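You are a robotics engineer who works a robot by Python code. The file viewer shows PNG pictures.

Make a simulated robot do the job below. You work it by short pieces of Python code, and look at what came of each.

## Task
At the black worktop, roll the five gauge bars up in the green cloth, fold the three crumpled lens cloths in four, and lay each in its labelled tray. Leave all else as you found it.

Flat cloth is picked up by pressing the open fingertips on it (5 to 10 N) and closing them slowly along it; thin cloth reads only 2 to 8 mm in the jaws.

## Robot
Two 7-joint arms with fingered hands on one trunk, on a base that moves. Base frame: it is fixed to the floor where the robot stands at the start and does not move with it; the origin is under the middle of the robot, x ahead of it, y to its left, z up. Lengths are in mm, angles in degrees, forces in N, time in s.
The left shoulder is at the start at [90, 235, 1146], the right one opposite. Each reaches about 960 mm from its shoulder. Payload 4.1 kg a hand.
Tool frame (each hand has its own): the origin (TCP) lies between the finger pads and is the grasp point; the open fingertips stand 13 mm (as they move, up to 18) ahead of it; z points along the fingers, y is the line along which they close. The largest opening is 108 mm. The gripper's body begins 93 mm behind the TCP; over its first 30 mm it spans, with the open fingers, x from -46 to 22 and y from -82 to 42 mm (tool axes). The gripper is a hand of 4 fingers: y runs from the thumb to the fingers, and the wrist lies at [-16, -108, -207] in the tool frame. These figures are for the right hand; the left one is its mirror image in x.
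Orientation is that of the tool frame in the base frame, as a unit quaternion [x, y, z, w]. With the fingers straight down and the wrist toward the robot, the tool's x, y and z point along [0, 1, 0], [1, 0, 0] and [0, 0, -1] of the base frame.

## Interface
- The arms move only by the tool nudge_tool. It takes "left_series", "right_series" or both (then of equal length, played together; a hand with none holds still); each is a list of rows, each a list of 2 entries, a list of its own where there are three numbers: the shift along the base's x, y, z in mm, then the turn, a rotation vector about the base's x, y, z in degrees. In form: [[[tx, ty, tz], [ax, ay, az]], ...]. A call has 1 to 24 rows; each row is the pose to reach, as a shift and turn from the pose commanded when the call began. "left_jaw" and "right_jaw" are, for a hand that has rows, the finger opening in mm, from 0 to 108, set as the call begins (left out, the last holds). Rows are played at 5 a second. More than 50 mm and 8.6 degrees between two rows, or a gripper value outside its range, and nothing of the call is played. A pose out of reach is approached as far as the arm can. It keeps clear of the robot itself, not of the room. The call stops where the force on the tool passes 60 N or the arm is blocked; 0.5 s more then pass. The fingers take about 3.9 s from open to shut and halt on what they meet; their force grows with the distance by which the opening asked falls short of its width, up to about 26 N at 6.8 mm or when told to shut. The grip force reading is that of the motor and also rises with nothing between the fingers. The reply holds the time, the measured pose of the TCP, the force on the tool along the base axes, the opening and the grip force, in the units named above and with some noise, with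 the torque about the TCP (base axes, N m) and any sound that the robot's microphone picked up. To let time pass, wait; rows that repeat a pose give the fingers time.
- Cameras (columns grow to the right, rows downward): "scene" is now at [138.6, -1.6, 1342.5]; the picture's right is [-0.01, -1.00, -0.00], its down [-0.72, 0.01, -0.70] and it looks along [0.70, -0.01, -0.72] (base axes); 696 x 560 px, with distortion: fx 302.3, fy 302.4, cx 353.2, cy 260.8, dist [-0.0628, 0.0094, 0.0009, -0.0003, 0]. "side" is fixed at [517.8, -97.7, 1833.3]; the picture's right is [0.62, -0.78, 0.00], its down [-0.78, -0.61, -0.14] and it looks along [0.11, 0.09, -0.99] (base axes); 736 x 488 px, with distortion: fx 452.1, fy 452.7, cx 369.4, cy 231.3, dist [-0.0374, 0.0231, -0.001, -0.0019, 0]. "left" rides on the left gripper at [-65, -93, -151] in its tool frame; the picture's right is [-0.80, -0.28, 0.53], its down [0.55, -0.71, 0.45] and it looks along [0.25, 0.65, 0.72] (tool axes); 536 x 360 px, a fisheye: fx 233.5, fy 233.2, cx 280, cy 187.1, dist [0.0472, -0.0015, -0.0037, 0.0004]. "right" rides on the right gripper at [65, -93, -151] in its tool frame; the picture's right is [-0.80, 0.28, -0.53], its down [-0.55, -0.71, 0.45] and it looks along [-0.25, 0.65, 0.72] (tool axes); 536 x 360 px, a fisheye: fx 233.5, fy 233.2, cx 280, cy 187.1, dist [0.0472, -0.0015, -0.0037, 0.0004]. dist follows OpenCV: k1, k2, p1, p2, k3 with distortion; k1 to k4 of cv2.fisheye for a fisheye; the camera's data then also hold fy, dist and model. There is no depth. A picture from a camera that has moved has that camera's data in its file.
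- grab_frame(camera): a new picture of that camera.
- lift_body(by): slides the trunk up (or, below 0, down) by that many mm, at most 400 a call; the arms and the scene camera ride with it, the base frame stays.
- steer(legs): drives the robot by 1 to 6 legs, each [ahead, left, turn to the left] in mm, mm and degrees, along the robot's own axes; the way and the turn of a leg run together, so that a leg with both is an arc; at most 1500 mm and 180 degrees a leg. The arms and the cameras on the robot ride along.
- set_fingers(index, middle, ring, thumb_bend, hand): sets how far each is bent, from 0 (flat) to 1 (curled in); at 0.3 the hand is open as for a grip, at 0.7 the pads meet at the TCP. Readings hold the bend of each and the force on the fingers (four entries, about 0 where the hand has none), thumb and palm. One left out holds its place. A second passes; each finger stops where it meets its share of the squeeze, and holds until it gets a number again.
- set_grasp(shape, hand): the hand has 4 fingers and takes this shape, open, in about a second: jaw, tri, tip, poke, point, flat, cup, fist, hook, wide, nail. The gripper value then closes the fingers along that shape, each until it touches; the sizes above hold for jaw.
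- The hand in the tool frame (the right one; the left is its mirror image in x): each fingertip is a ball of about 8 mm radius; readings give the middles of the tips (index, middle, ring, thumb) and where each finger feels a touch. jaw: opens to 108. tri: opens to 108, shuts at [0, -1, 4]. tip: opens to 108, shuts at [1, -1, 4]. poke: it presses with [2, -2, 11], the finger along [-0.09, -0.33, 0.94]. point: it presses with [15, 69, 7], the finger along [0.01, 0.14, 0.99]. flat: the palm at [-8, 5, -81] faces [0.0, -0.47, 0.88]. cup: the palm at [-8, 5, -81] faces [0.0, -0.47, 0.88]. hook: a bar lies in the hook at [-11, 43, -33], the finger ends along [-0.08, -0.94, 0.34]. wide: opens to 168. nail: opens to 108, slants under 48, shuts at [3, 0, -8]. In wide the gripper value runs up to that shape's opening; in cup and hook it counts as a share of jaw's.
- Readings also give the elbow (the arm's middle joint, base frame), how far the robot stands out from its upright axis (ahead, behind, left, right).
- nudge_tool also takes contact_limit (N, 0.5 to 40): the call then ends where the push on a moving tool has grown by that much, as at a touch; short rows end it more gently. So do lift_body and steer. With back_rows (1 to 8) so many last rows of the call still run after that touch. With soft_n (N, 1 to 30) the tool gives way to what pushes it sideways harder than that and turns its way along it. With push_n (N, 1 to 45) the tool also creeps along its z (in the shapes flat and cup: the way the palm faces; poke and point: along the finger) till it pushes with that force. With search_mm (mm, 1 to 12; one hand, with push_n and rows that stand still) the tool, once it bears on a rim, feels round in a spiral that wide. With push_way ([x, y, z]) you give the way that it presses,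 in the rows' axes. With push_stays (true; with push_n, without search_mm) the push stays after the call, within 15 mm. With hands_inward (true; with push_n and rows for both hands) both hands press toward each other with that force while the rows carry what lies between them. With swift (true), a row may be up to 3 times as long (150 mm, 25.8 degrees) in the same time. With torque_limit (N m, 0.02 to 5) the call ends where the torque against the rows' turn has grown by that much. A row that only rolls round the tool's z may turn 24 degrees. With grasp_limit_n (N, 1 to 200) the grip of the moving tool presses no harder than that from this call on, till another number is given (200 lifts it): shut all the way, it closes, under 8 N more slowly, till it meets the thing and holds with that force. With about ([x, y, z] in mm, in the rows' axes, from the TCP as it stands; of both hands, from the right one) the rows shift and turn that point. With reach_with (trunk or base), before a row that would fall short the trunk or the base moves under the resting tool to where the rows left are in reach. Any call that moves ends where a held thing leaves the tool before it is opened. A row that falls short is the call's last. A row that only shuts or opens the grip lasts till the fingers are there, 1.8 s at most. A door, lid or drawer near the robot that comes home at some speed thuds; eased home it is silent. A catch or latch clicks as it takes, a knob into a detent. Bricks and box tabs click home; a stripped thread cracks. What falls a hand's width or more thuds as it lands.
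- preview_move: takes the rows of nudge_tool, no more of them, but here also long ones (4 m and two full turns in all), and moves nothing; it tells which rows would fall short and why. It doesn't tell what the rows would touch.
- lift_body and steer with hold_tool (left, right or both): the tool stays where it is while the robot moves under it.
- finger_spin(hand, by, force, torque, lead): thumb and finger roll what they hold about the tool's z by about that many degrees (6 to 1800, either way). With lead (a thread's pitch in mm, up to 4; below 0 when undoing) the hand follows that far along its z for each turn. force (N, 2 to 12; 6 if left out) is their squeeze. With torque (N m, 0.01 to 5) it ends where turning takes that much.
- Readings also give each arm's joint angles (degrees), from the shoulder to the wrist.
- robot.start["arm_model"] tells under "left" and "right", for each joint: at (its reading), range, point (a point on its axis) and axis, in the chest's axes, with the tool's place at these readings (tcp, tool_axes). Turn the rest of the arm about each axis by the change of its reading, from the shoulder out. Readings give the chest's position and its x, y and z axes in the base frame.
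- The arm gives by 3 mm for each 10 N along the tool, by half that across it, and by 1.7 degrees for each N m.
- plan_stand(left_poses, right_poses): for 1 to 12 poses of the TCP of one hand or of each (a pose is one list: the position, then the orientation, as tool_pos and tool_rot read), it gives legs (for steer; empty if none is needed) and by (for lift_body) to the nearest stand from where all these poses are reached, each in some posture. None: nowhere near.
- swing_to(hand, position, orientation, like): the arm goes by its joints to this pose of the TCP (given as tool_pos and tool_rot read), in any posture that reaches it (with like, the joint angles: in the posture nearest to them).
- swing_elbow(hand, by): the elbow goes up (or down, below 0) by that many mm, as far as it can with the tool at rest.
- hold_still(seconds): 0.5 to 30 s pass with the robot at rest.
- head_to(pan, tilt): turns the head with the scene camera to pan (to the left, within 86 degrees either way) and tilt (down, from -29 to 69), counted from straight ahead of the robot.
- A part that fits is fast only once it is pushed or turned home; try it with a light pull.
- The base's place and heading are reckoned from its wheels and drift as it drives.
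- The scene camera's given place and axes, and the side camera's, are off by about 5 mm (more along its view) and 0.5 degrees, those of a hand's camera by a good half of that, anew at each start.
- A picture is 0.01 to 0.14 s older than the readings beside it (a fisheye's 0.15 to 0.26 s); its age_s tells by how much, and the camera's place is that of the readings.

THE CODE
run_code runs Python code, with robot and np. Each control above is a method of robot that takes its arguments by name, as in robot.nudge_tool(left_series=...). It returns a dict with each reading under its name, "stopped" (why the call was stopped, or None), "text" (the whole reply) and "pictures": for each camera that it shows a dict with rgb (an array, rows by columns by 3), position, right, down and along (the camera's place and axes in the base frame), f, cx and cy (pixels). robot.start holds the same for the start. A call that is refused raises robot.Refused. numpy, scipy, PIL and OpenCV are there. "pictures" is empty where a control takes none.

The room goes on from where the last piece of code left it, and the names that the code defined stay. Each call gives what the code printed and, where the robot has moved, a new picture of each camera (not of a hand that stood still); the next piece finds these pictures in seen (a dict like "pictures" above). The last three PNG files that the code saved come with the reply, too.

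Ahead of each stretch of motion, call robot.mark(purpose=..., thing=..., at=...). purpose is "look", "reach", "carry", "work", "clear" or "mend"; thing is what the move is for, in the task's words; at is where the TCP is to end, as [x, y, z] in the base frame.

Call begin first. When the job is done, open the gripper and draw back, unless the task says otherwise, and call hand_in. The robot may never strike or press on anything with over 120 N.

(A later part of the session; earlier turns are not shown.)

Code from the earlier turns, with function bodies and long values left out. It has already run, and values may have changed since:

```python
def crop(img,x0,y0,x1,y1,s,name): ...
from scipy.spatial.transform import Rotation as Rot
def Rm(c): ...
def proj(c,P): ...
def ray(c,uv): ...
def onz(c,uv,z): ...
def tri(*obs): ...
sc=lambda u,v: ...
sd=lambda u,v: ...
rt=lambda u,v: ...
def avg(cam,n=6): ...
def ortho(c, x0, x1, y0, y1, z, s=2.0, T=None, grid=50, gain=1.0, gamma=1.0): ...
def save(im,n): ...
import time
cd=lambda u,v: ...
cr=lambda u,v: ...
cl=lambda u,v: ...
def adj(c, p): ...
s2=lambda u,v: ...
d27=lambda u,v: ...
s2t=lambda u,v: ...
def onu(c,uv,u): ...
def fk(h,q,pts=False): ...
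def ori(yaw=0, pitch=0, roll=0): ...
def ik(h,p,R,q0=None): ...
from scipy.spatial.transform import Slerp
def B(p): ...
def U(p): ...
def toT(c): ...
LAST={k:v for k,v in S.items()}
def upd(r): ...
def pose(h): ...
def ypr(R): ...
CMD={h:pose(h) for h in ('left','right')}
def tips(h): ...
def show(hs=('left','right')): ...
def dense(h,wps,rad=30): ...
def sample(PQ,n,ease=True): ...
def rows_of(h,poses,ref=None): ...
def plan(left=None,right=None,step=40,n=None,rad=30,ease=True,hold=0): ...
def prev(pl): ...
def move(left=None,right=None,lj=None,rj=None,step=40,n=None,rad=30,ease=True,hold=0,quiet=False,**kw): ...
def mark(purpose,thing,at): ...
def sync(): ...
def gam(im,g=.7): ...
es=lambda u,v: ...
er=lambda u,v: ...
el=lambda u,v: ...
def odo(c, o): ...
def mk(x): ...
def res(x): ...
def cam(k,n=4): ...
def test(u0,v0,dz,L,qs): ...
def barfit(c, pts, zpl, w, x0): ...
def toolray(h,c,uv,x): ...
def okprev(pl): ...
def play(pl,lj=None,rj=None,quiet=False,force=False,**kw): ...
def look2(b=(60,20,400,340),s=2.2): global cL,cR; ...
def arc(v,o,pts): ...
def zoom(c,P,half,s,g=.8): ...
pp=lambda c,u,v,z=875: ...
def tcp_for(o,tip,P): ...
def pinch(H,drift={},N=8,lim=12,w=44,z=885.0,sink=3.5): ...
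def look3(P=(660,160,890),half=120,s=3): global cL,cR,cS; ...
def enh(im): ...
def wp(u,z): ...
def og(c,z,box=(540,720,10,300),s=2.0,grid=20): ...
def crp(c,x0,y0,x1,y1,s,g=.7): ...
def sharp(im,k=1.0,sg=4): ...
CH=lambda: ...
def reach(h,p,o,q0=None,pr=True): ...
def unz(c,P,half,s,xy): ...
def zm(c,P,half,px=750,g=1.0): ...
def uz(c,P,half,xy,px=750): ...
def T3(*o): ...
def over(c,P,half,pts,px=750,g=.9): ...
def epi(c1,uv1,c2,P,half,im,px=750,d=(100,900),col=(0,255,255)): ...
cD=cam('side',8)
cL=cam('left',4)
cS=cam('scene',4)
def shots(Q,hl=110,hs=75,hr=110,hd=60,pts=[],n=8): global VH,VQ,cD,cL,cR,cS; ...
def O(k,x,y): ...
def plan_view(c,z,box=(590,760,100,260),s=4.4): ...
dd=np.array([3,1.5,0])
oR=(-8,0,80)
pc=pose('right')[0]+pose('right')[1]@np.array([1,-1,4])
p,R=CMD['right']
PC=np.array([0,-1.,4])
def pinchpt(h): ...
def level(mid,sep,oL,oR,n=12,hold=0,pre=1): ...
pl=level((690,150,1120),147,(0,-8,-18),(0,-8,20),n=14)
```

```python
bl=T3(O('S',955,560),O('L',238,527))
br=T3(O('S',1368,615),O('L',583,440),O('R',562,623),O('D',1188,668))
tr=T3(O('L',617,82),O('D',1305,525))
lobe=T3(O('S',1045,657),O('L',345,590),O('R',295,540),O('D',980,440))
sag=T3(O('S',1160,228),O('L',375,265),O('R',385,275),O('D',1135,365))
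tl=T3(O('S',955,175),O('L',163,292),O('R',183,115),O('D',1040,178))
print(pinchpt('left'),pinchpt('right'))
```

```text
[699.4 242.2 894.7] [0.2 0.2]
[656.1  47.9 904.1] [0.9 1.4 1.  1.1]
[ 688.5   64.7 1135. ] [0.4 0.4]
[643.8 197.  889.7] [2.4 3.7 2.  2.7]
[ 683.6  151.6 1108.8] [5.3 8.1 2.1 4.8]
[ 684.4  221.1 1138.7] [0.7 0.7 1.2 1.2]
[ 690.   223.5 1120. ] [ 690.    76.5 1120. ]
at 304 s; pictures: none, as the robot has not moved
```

```python
p,R=CMD['left']
r=move(left=[(p+np.array([0,38,0]),R)],n=8,lj=0,grasp_limit_n=2)
print(np.array(LAST['left_fingertips'])[[0,3]],np.array(LAST['right_fingertips'])[[0,3]],LAST['right_contact_force'])
time.sleep(1)
shots((690,175,1040),hl=130,hs=80,hr=130,hd=85)
save(np.hstack([over(cS,pinchpt('left'),25,[]),over(cL,pinchpt('left'),55,[])]),'c.png')
```

```text
left joints allow a turn about the tool's z of: [40.0, -310.0]
left p [ 690.2  263.5 1123.4] ypr [  0.   -8.  -18.1] F [-1.  -1.5  0.3] w 0.0 g 2.3 ff [0.0, 0.1, 0.0, 0.0, 0.0, 0.1] q [  95   69  -78  125 -118   60  -86] elb [ 480.  661. 1370.]
[[-1.3  2.9  4.2]
 [-1.  -8.9  4.6]] [[ 3.5  3.8  4.5]
 [ 1.2 -8.8  3.7]] [1.5, 2.0, -1.3]
at 308 s; pictures: scene, left, side, a.png, b.png, c.png
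```

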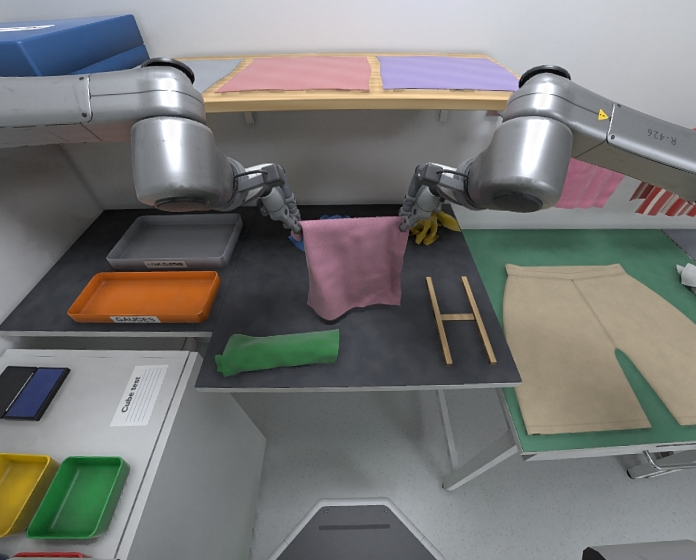

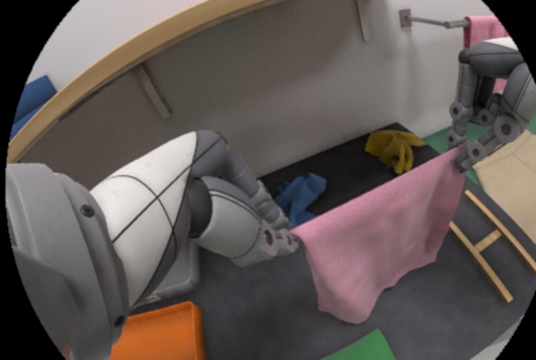

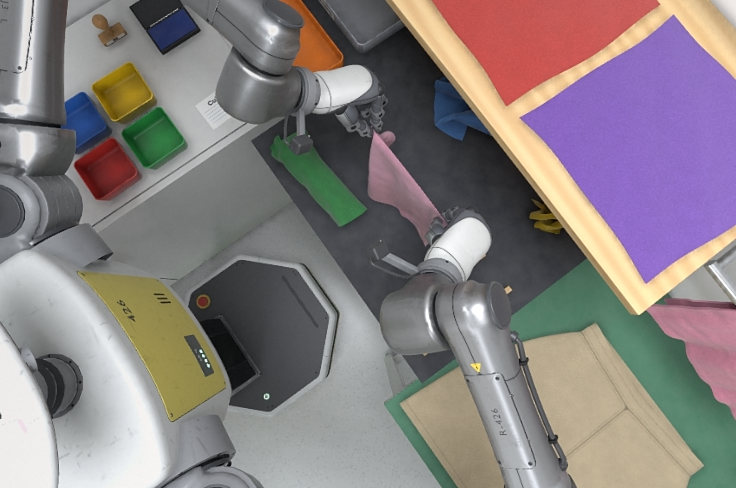

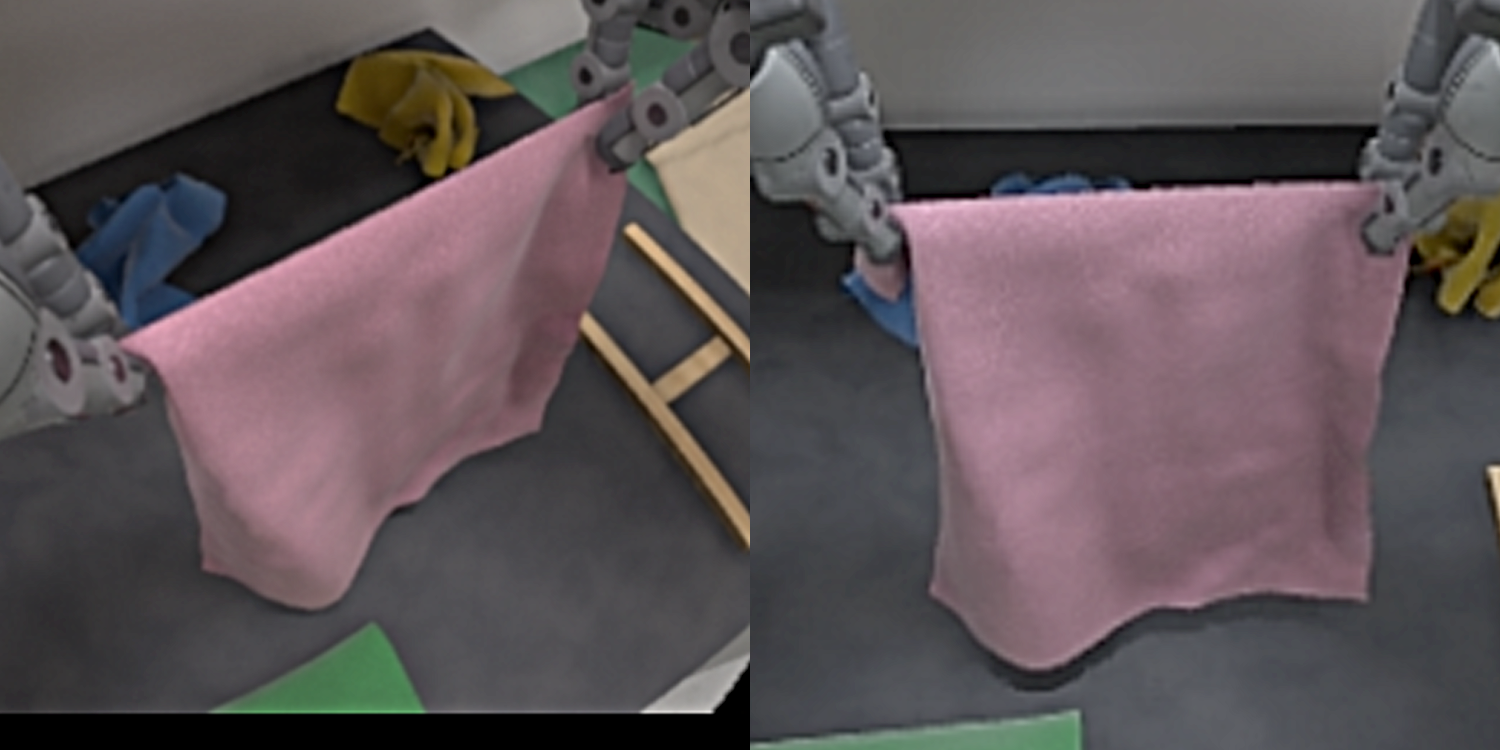

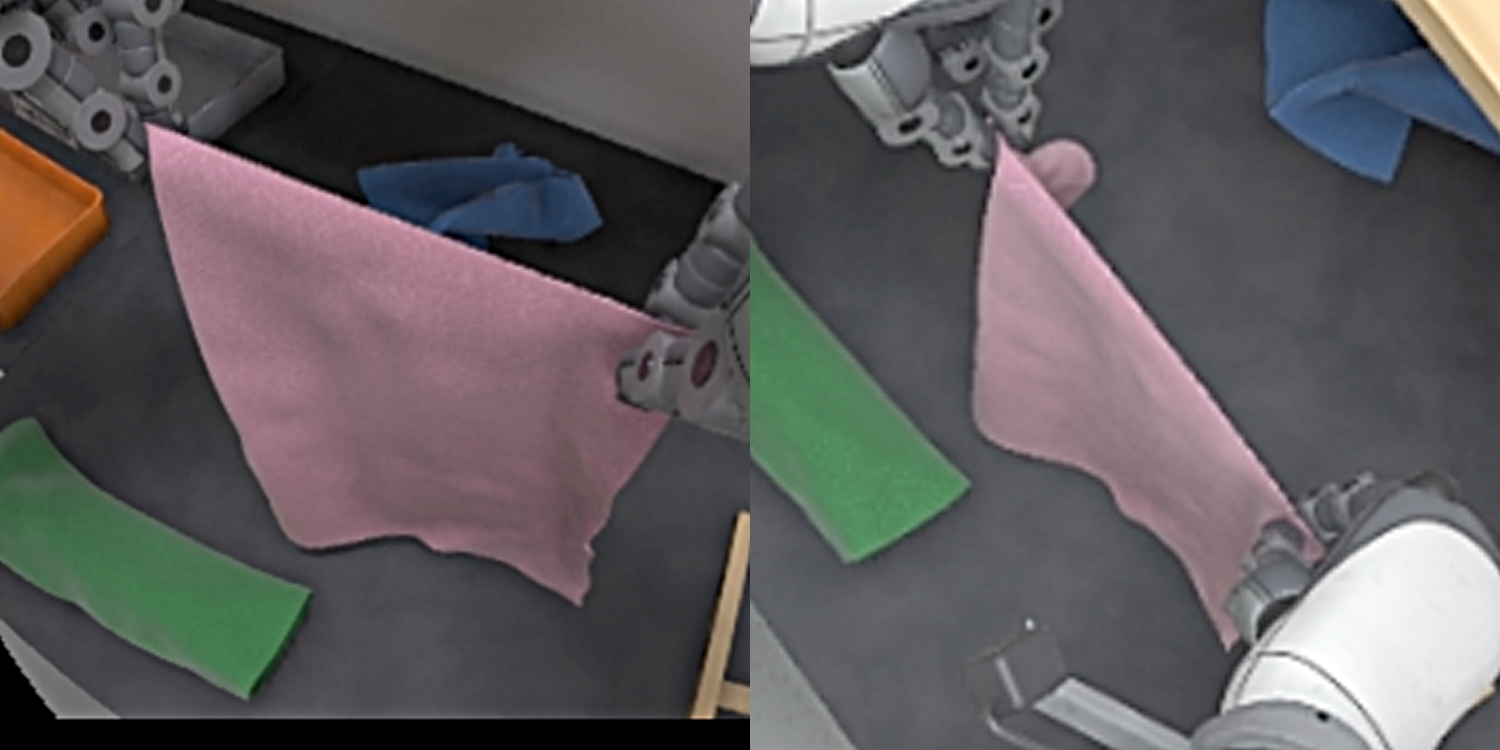

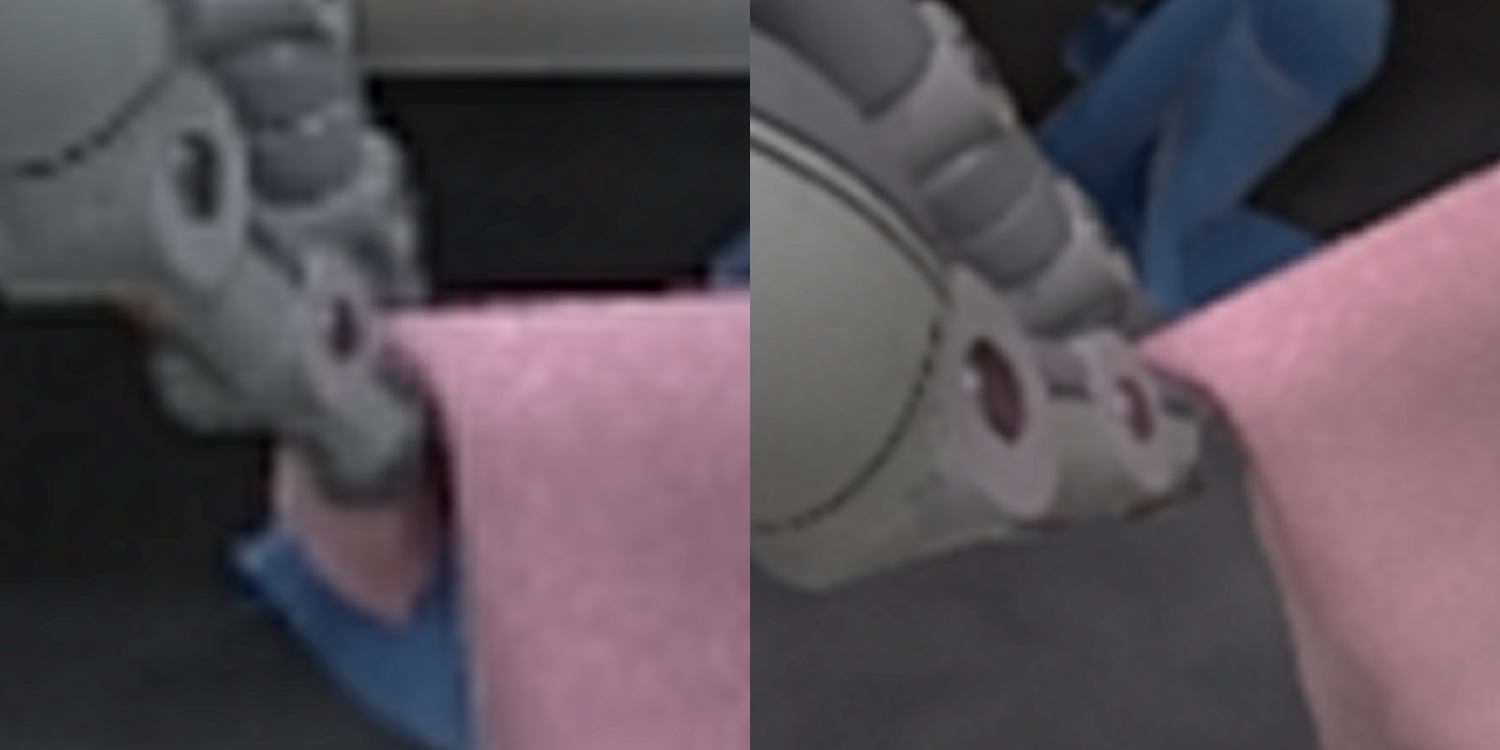

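```python
p,R=CMD['left']
r=move(left=[(p+np.array([0,20,0]),R)],n=6,ease=False,lj=0,grasp_limit_n=1)
print(np.array(LAST['left_fingertips'])[[0,3]],np.array(LAST['right_fingertips'])[[0,3]],LAST['right_contact_force'])
time.sleep(1)
shots((690,175,1040),hl=130,hs=80,hr=130,hd=85)
save(np.hstack([over(cS,pinchpt('left'),25,[]),over(cL,pinchpt('left'),55,[])]),'c.png')
```

```text
left joints allow a turn about the tool's z of: [30.0, -310.0]
left p [ 690.6  282.9 1123.7] ypr [ -0.1  -7.9 -18.3] F [-1.4 -4.2 -1.1] w 0.0 g 1.5 ff [0.0, 0.1, 0.0, 0.0, 0.0, 0.0] q [  94   72  -79  125 -118   58  -89] elb [ 464.  677. 1369.]
[[-1.9  5.5  5.1]
 [-0.8 -8.4  3.8]] [[ 3.5  3.8  4.5]
 [ 1.2 -8.8  3.7]] [2.1, 6.0, -1.3]
at 310 s; pictures: scene, left, side, a.png, b.png, c.png
```

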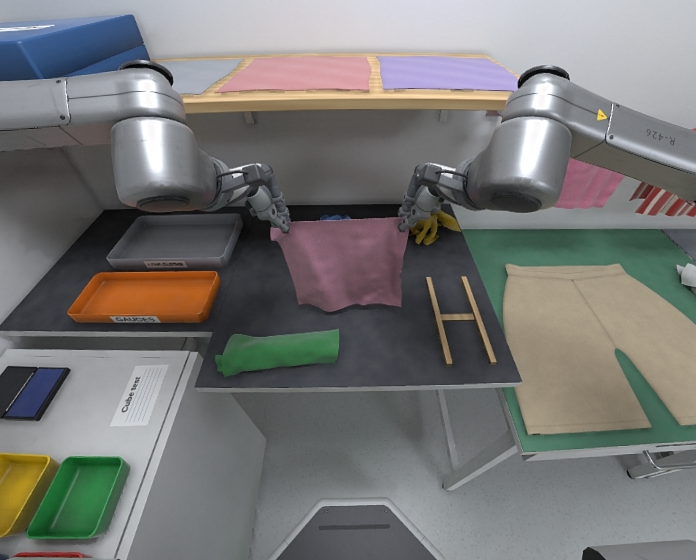

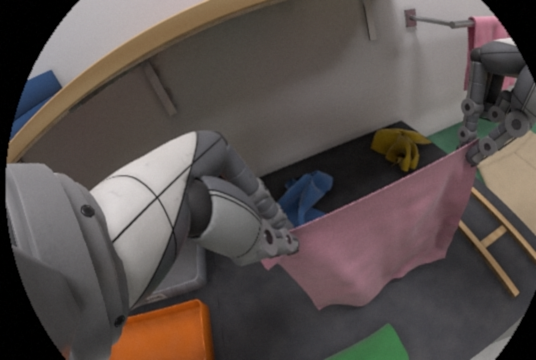

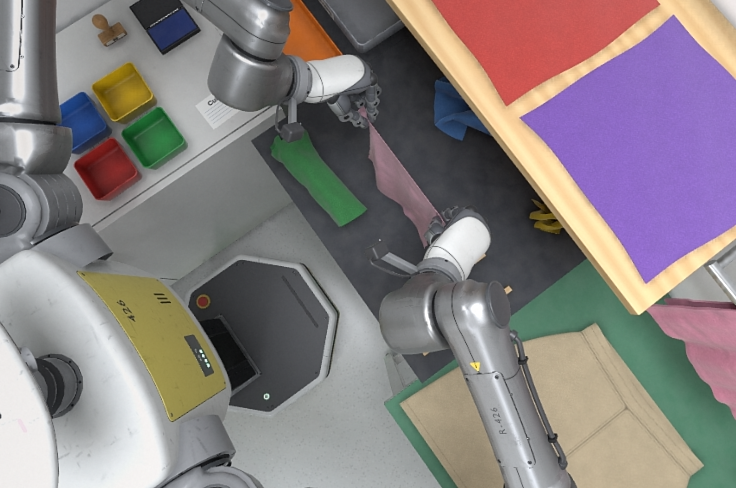

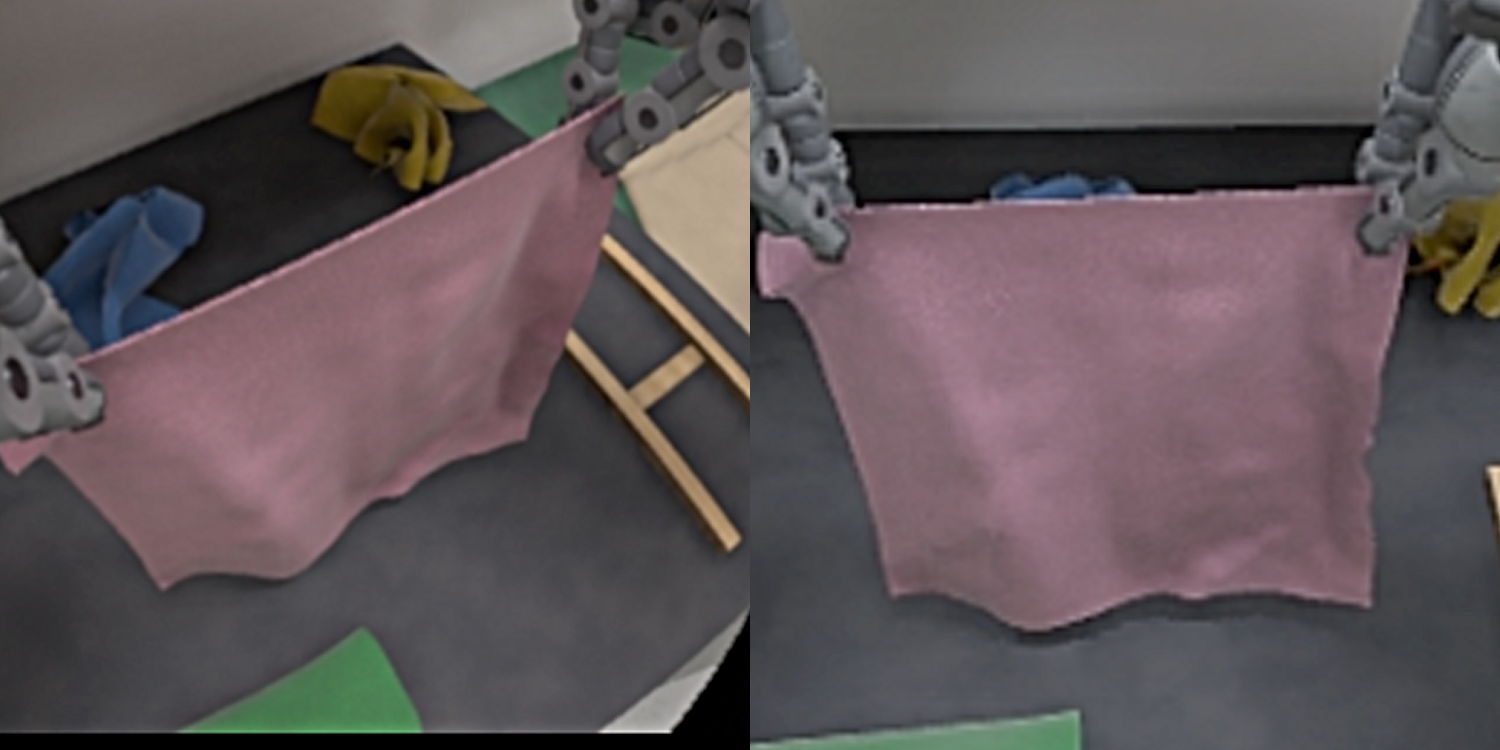

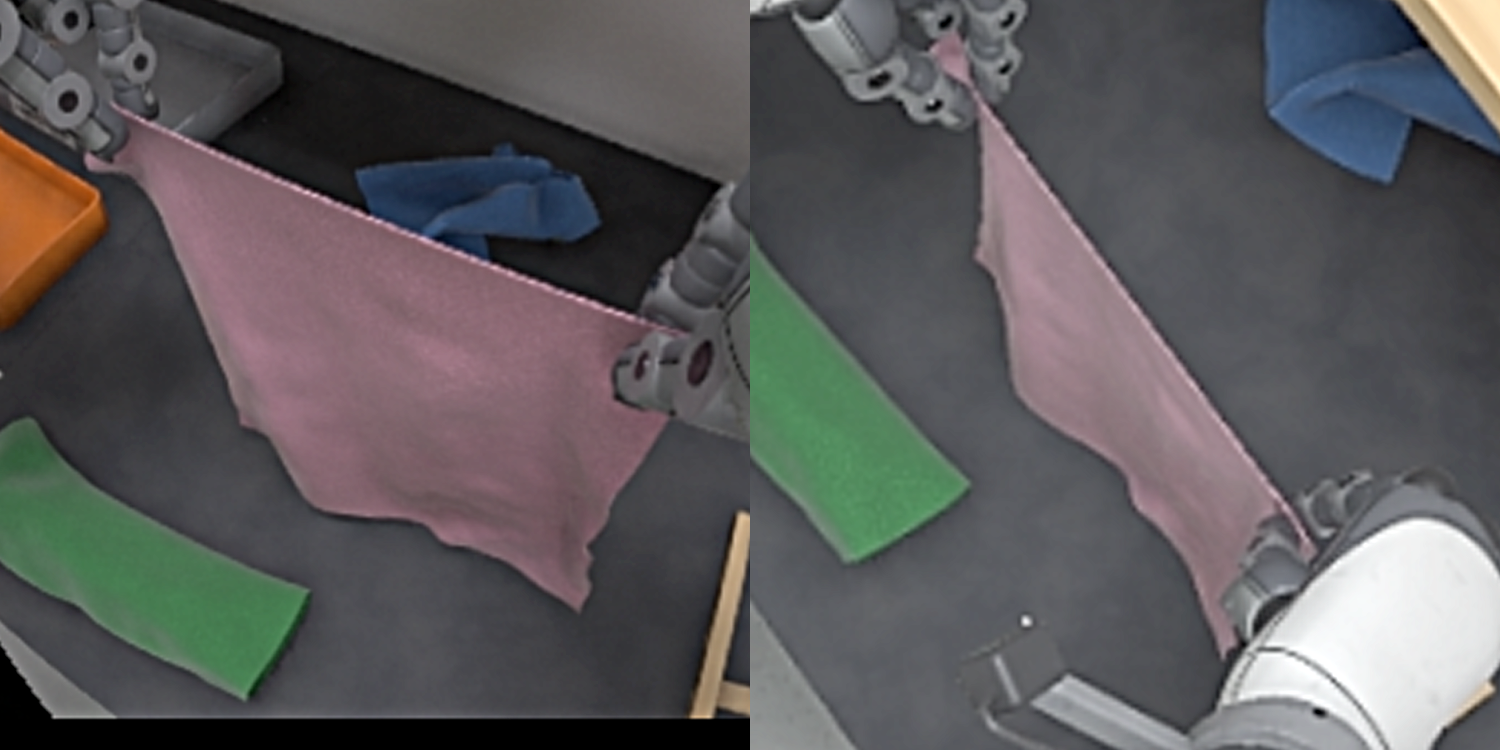

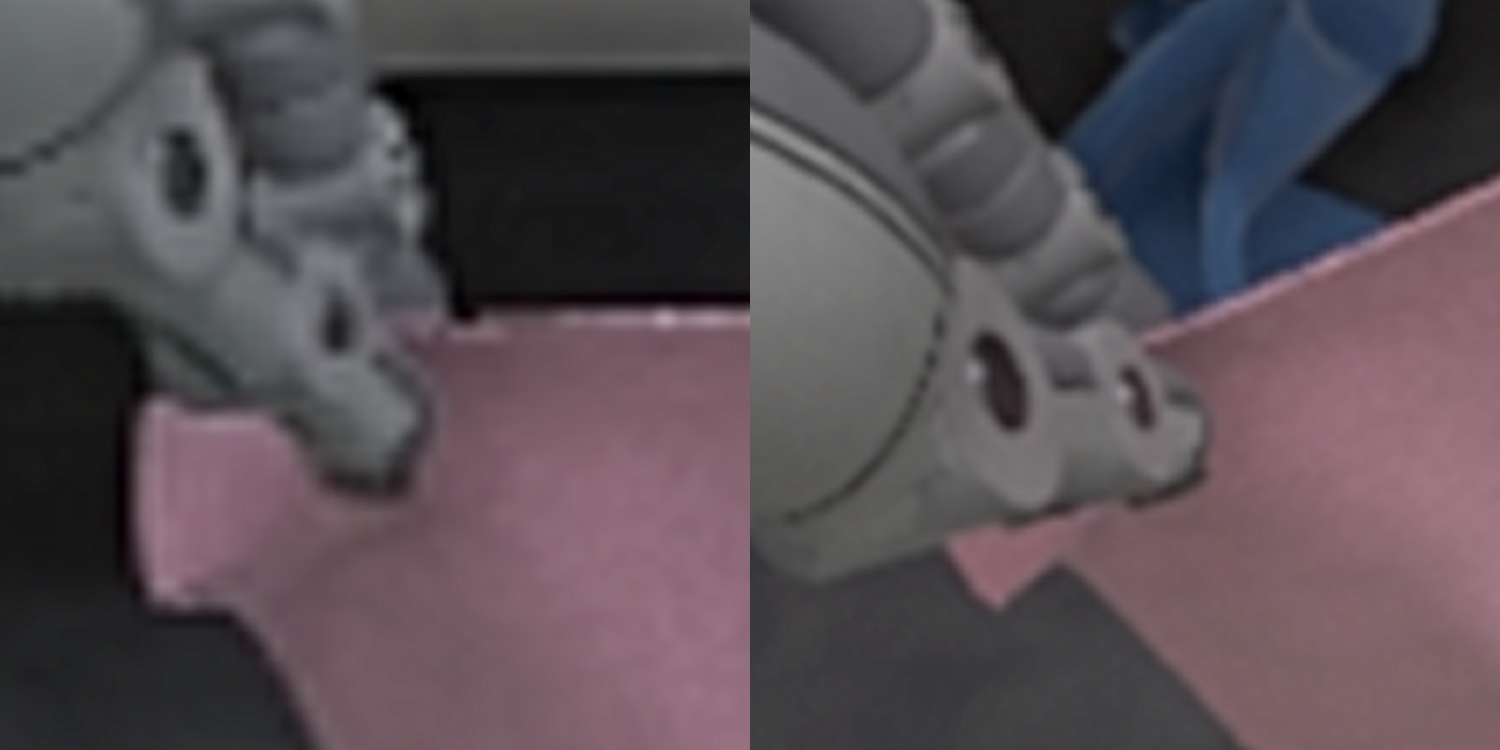

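```python
p,R=CMD['left']
r=play({'left':[(p,R),(p+np.array([0,-3,0]),R),(p+np.array([0,-6,0]),R)]},lj=0,grasp_limit_n=12,quiet=True)
def both(pts,sep,oL,oR,**kw):
    # pts: middle of the two pinch points (u,v,z[,turn])
    Lw=[];Rw=[]
    for i,q in enumerate(pts):
        a=np.radians(q[3]) if len(q)>3 else 0.; Rz_=Rot.from_euler('z',a).as_matrix()
        sp=sep[i] if np.ndim(sep) else sep
        ol=oL[i] if np.ndim(oL)==2 else oL; orr=oR[i] if np.ndim(oR)==2 else oR
        Rl=Rz_@ori(*ol); Rr=Rz_@ori(*orr); d=Rz_@np.array([0,sp/2,0]); m=np.array(q[:3],float)
        Lw.append((m+d-Rl@PC,Rl)); Rw.append((m-d-Rr@PC,Rr))
    return plan(left=Lw,right=Rw,**kw)
a,b=pinchpt('left'),pinchpt('right'); print(a,b)
SEP=a[1]-b[1]; vm=(a[1]+b[1])/2
mark('work','pink lens cloth',(850,a[1],966))
pl=both([(700,vm,1098),(770,vm,1035),(850,vm,962)],SEP,(0,-8,-18),(0,-8,20),n=16,rad=20)
r=play(pl)
time.sleep(1)
shots((770,175,890),hl=130,hs=75,hr=130,hd=85)
```

```text
[ 690.   275.5 1120. ] [ 690.    76.5 1120. ]
left joints allow a turn about the tool's z of: [20.0, -320.0]|right joints allow a turn about the tool's z of: [350.0, -20.0]
left p [851.1 276.5 966.2] ypr [ -0.   -7.8 -18.3] F [-2.6  1.9  1.6] w 0.0 g 12.5 ff [0.1, 0.0, 0.1, 0.1, 0.0, 0.0] q [  82   54  -87   92 -127   39  -98] elb [ 541.  613. 1271.]
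right p [850.4  76.2 965.7] ypr [-0.1 -8.  20.3] F [-0.5  2.6  0.2] w 0.0 g 12.1 ff [0.0, 0.1, 0.1, 0.0, 0.0, 0.0] q [  64   51  -60   92 -131   50 -111] elb [ 528. -286. 1175.]
at 316 s; pictures: scene, right, left, side, a.png, b.png
```

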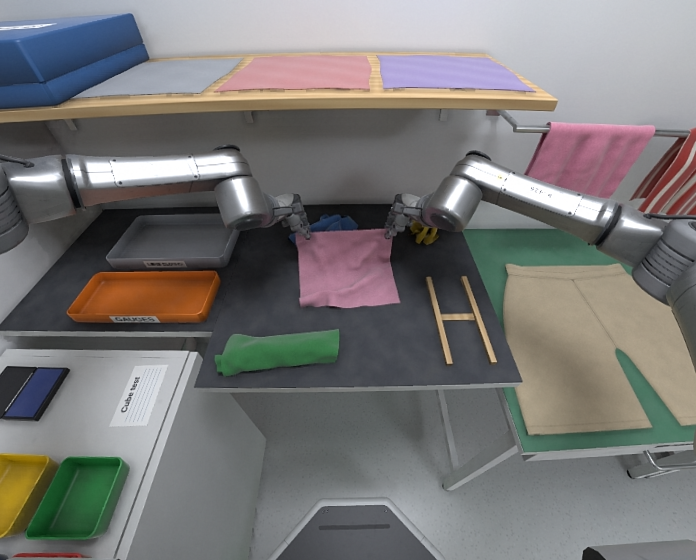

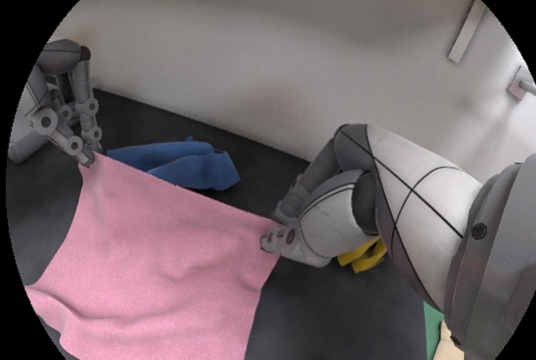

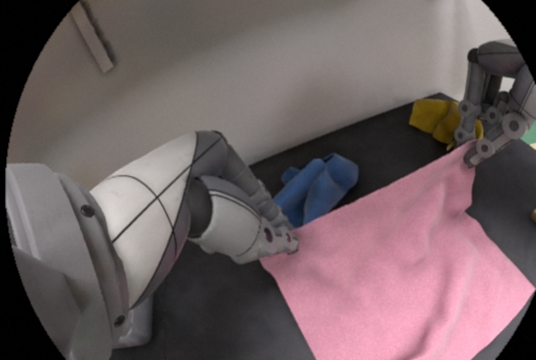

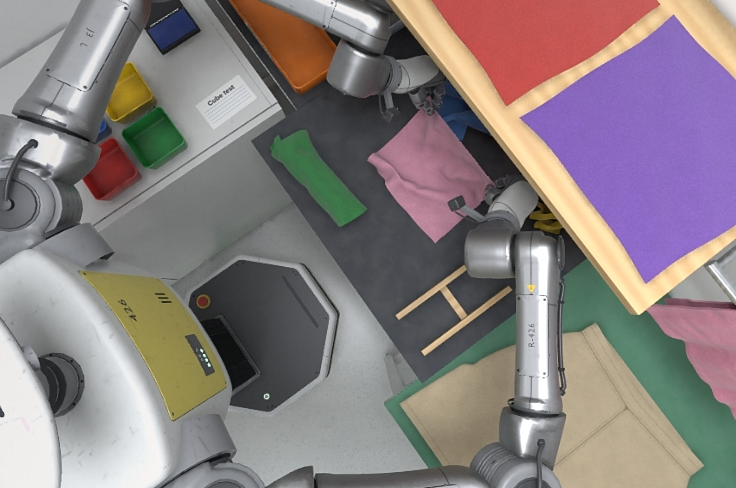

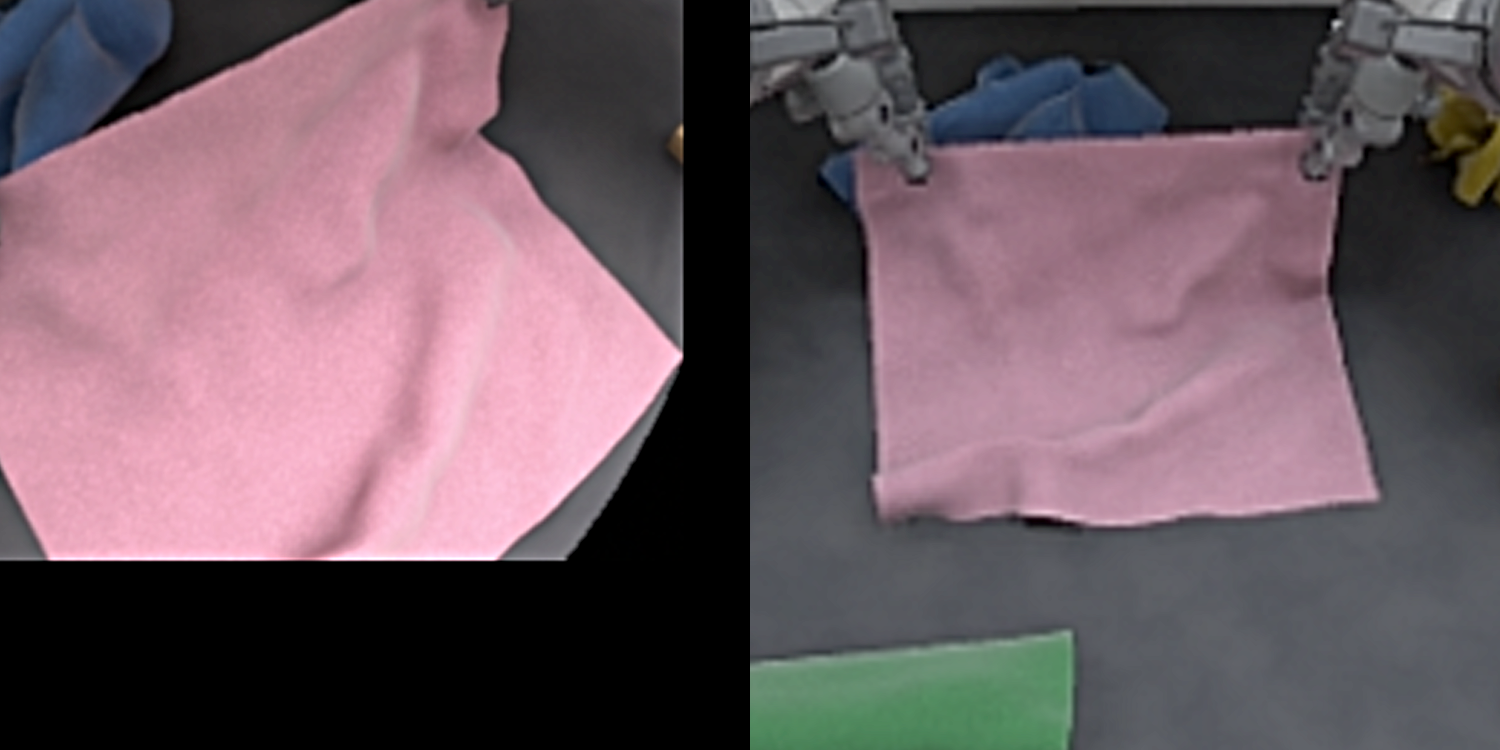

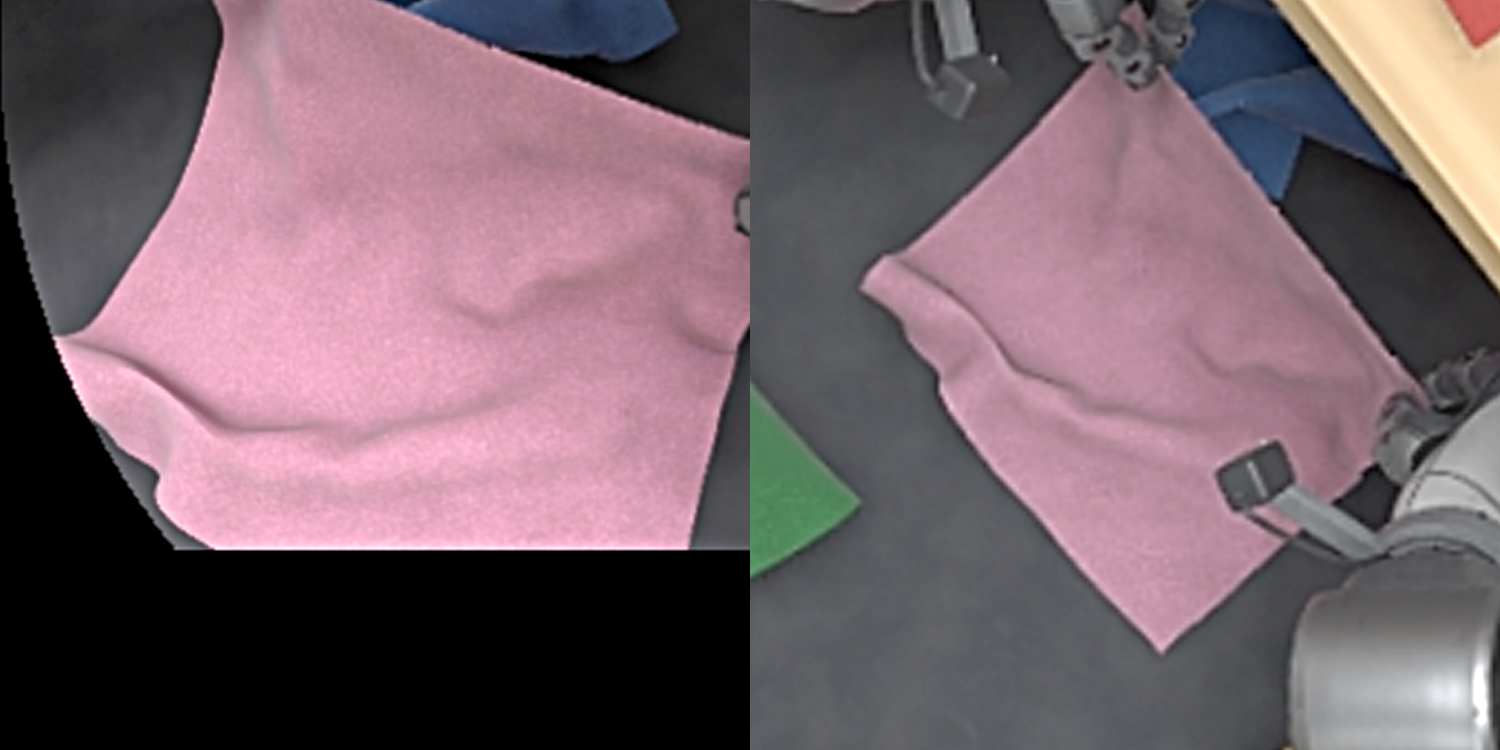

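```python
bx=(660,900,20,340)
save(np.hstack([sharp(ortho(cD,*bx,874,s=2.6,grid=20,gamma=.9),.5,6),sharp(ortho(cS,*bx,874,s=2.6,grid=20,gamma=.9),.5,6)]),'a.png')
bl=T3(O('S',880,520),O('D',862,289))
br=T3(O('S',1379,497),O('D',1162,653))
rg=T3(O('S',875,478),O('D',890,256),O('R',55,337))
tl=T3(O('S',858,150),O('D',1135,8))
print(pinchpt('left'),pinchpt('right'))
save(np.hstack([over(cS,pinchpt('left'),22,[pinchpt('left')]),over(cS,pinchpt('right'),22,[pinchpt('right')])]),'b.png')
```

```text
[693.2 287.5 879.1] [0.4 0.4]
[706.6  56.3 872.7] [0.3 0.3]
[711.1 290.7 888.6] [0.7 1.3 0.7]
[860.9 304.9 958.5] [1.8 1.8]
[850.  275.5 962. ] [850.   76.5 962. ]
at 316 s; pictures: a.png, b.png
```

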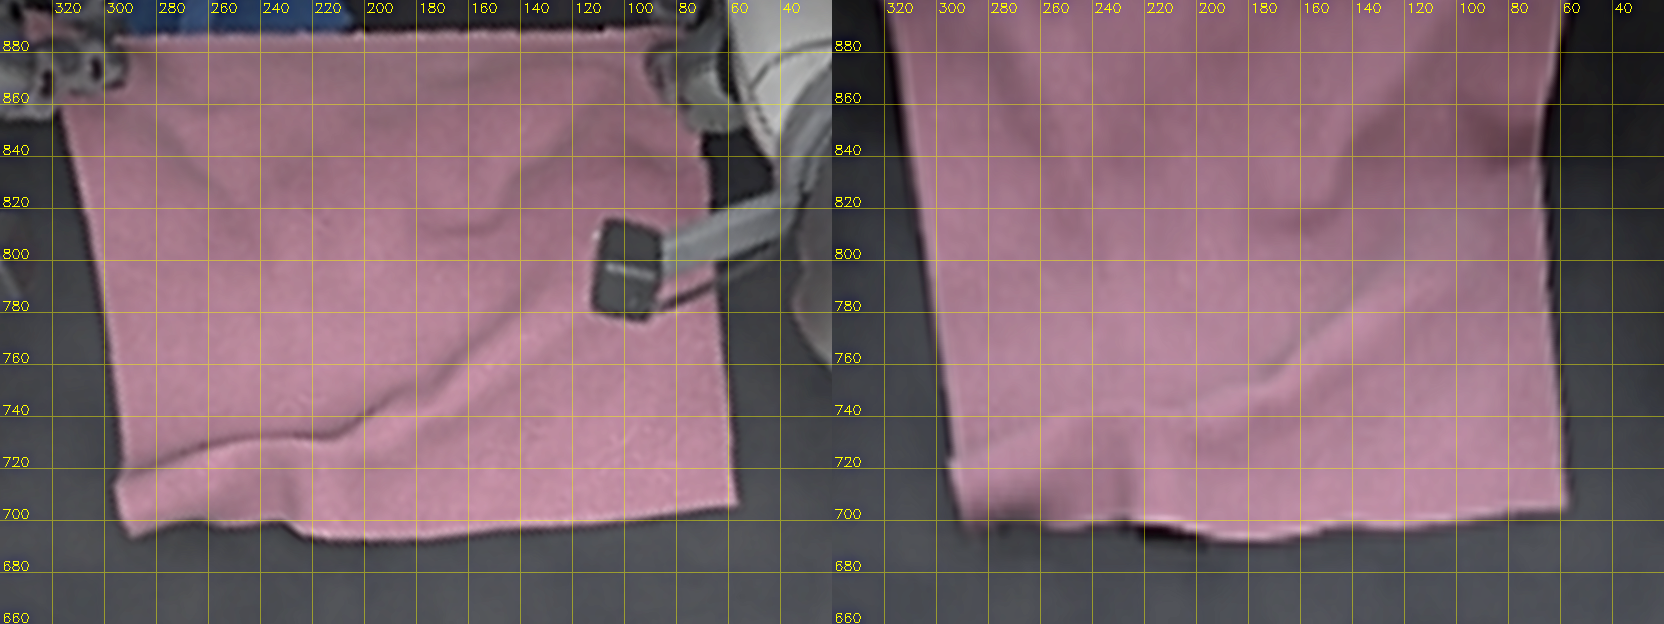

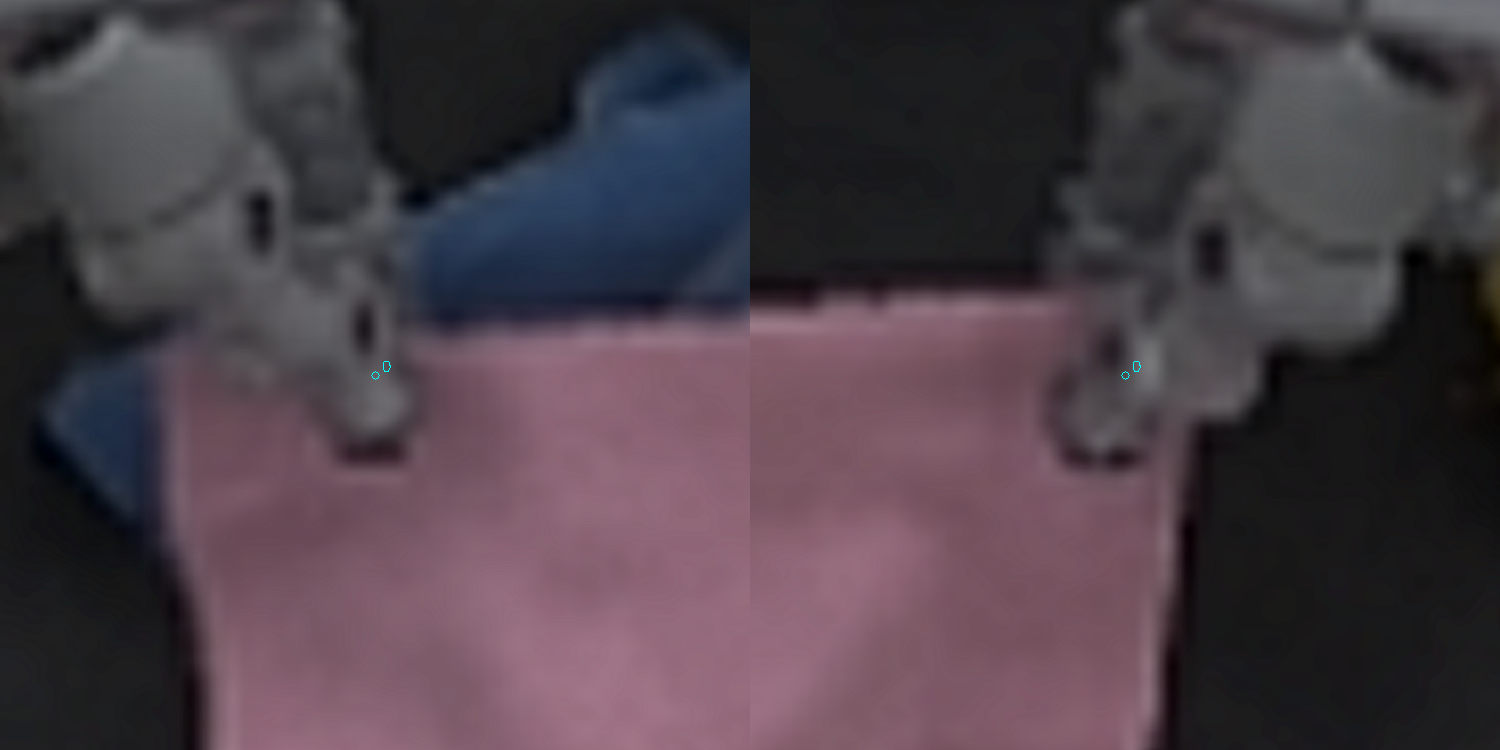

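```python
mark('work','pink lens cloth',(707,263,888))
pts=[(815,174,966,0.5),(768,169,950,2),(733,165,916,3.5),(714.5,163.5,886,4.2)]
oLs=[(0,-10,-18),(0,-14,-16),(0,-18,-14),(0,-20,-12)]; oRs=[(0,-10,20),(0,-14,18),(0,-18,16),(0,-20,14)]
pl=both(pts,SEP,oLs,oRs,n=15,rad=20)
r=play(pl)
print(tips('left').round(1)[[0,3]],tips('right').round(1)[[0,3]])
time.sleep(1)
shots((760,170,880),hl=150,hs=70,hr=150,hd=85)
```

```text
PREVIEW: left hand would fall short: row 13 (row 13: joint 5 at its end (1 is at the shoulder); short by 11.0 mm and 1.0 degrees; another posture of the arm reaches the last pose; with reach_with the robot looks for a place from which the rows are in reach)
left fingertips at the last pose, as now bent (base frame): [[760.0, 56.0, 888.0], [739.0, 86.0, 946.0], [739.0, 105.0, 949.0], [750.0, 59.0, 884.0]]
right fingertips at the last pose, as now bent (base frame): [[721.0, -133.0, 887.0], [687.0, -155.0, 944.0], [681.0, -174.0, 947.0], [709.0, -133.0, 884.0]]
Traceback (most recent call last):
  File "code126", line 5, in <module>
    r=play(pl)
  File "code41", line 11, in play
    if not force and not okprev(pl): raise RuntimeError('not in reach; nothing moved')
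                                     ^^^^^^^^^^^^^^^^^^^^^^^^^^^^^^^^^^^^^^^^^^^^^^^^^
RuntimeError: not in reach; nothing moved
at 316 s; pictures: scene, side
```

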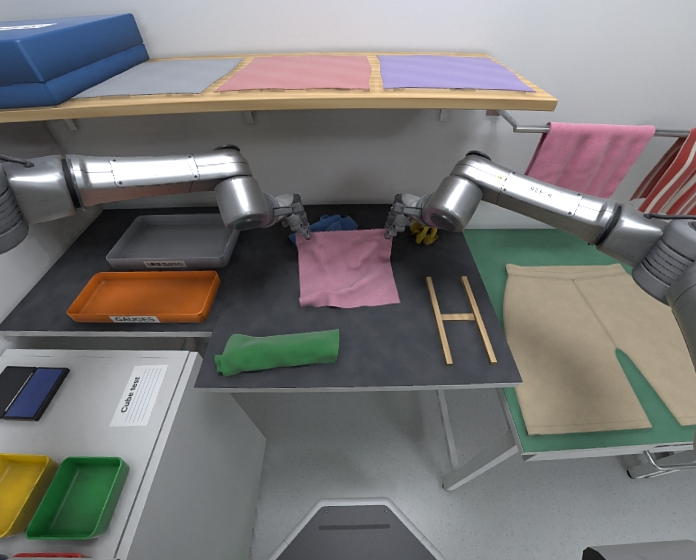

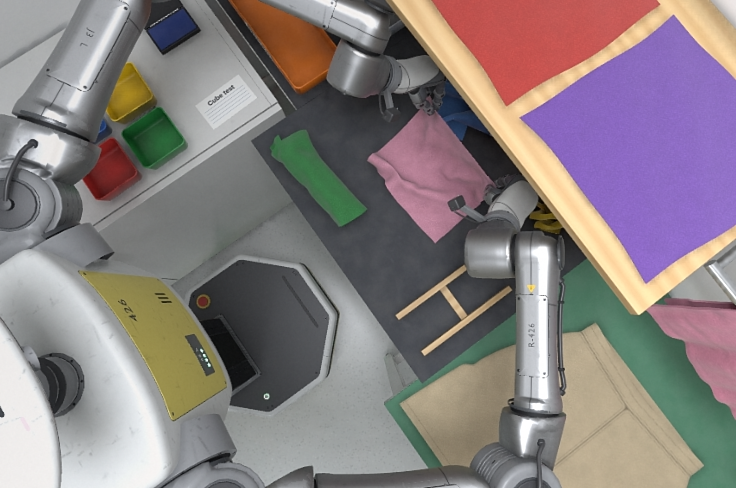

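```python
oLs=[(0,-9,-18),(0,-10,-16),(0,-11,-14),(0,-12,-12)]; oRs=[(0,-9,20),(0,-10,18),(0,-12,16),(0,-14,14)]
pl=both(pts,SEP,oLs,oRs,n=15,rad=20)
r=play(pl)
print(tips('left').round(1)[[0,3]],tips('right').round(1)[[0,3]])
time.sleep(1)
shots((760,170,880),hl=150,hs=70,hr=150,hd=85)
```

```text
left joints allow a turn about the tool's z of: [160.0, -340.0]|right joints allow a turn about the tool's z of: [350.0, -150.0]
left p [707.  262.9 889.7] ypr [  4.6 -11.8 -12. ] F [-0.9  2.3  0.7] w 0.0 g 12.0 ff [0.1, 0.1, 0.0, 0.1, 0.0, 0.0] q [  71   51  -85  121 -158   71  -71] elb [ 537.  616. 1204.]
right p [721.8  64.  889. ] ypr [  3.9 -13.8  14.2] F [1.5 0.6 0.3] w 0.0 g 11.8 ff [0.1, 0.1, 0.0, 0.1, 0.0, 0.1] q [  50   55  -62  119 -158   60  -97] elb [ 475. -327. 1122.]
[[710.7 259.7 887. ]
 [699.9 260.6 884.4]] [[726.   68.8 886.5]
 [713.9  65.6 883.7]]
at 319 s; pictures: scene, right, left, side, a.png, b.png
```

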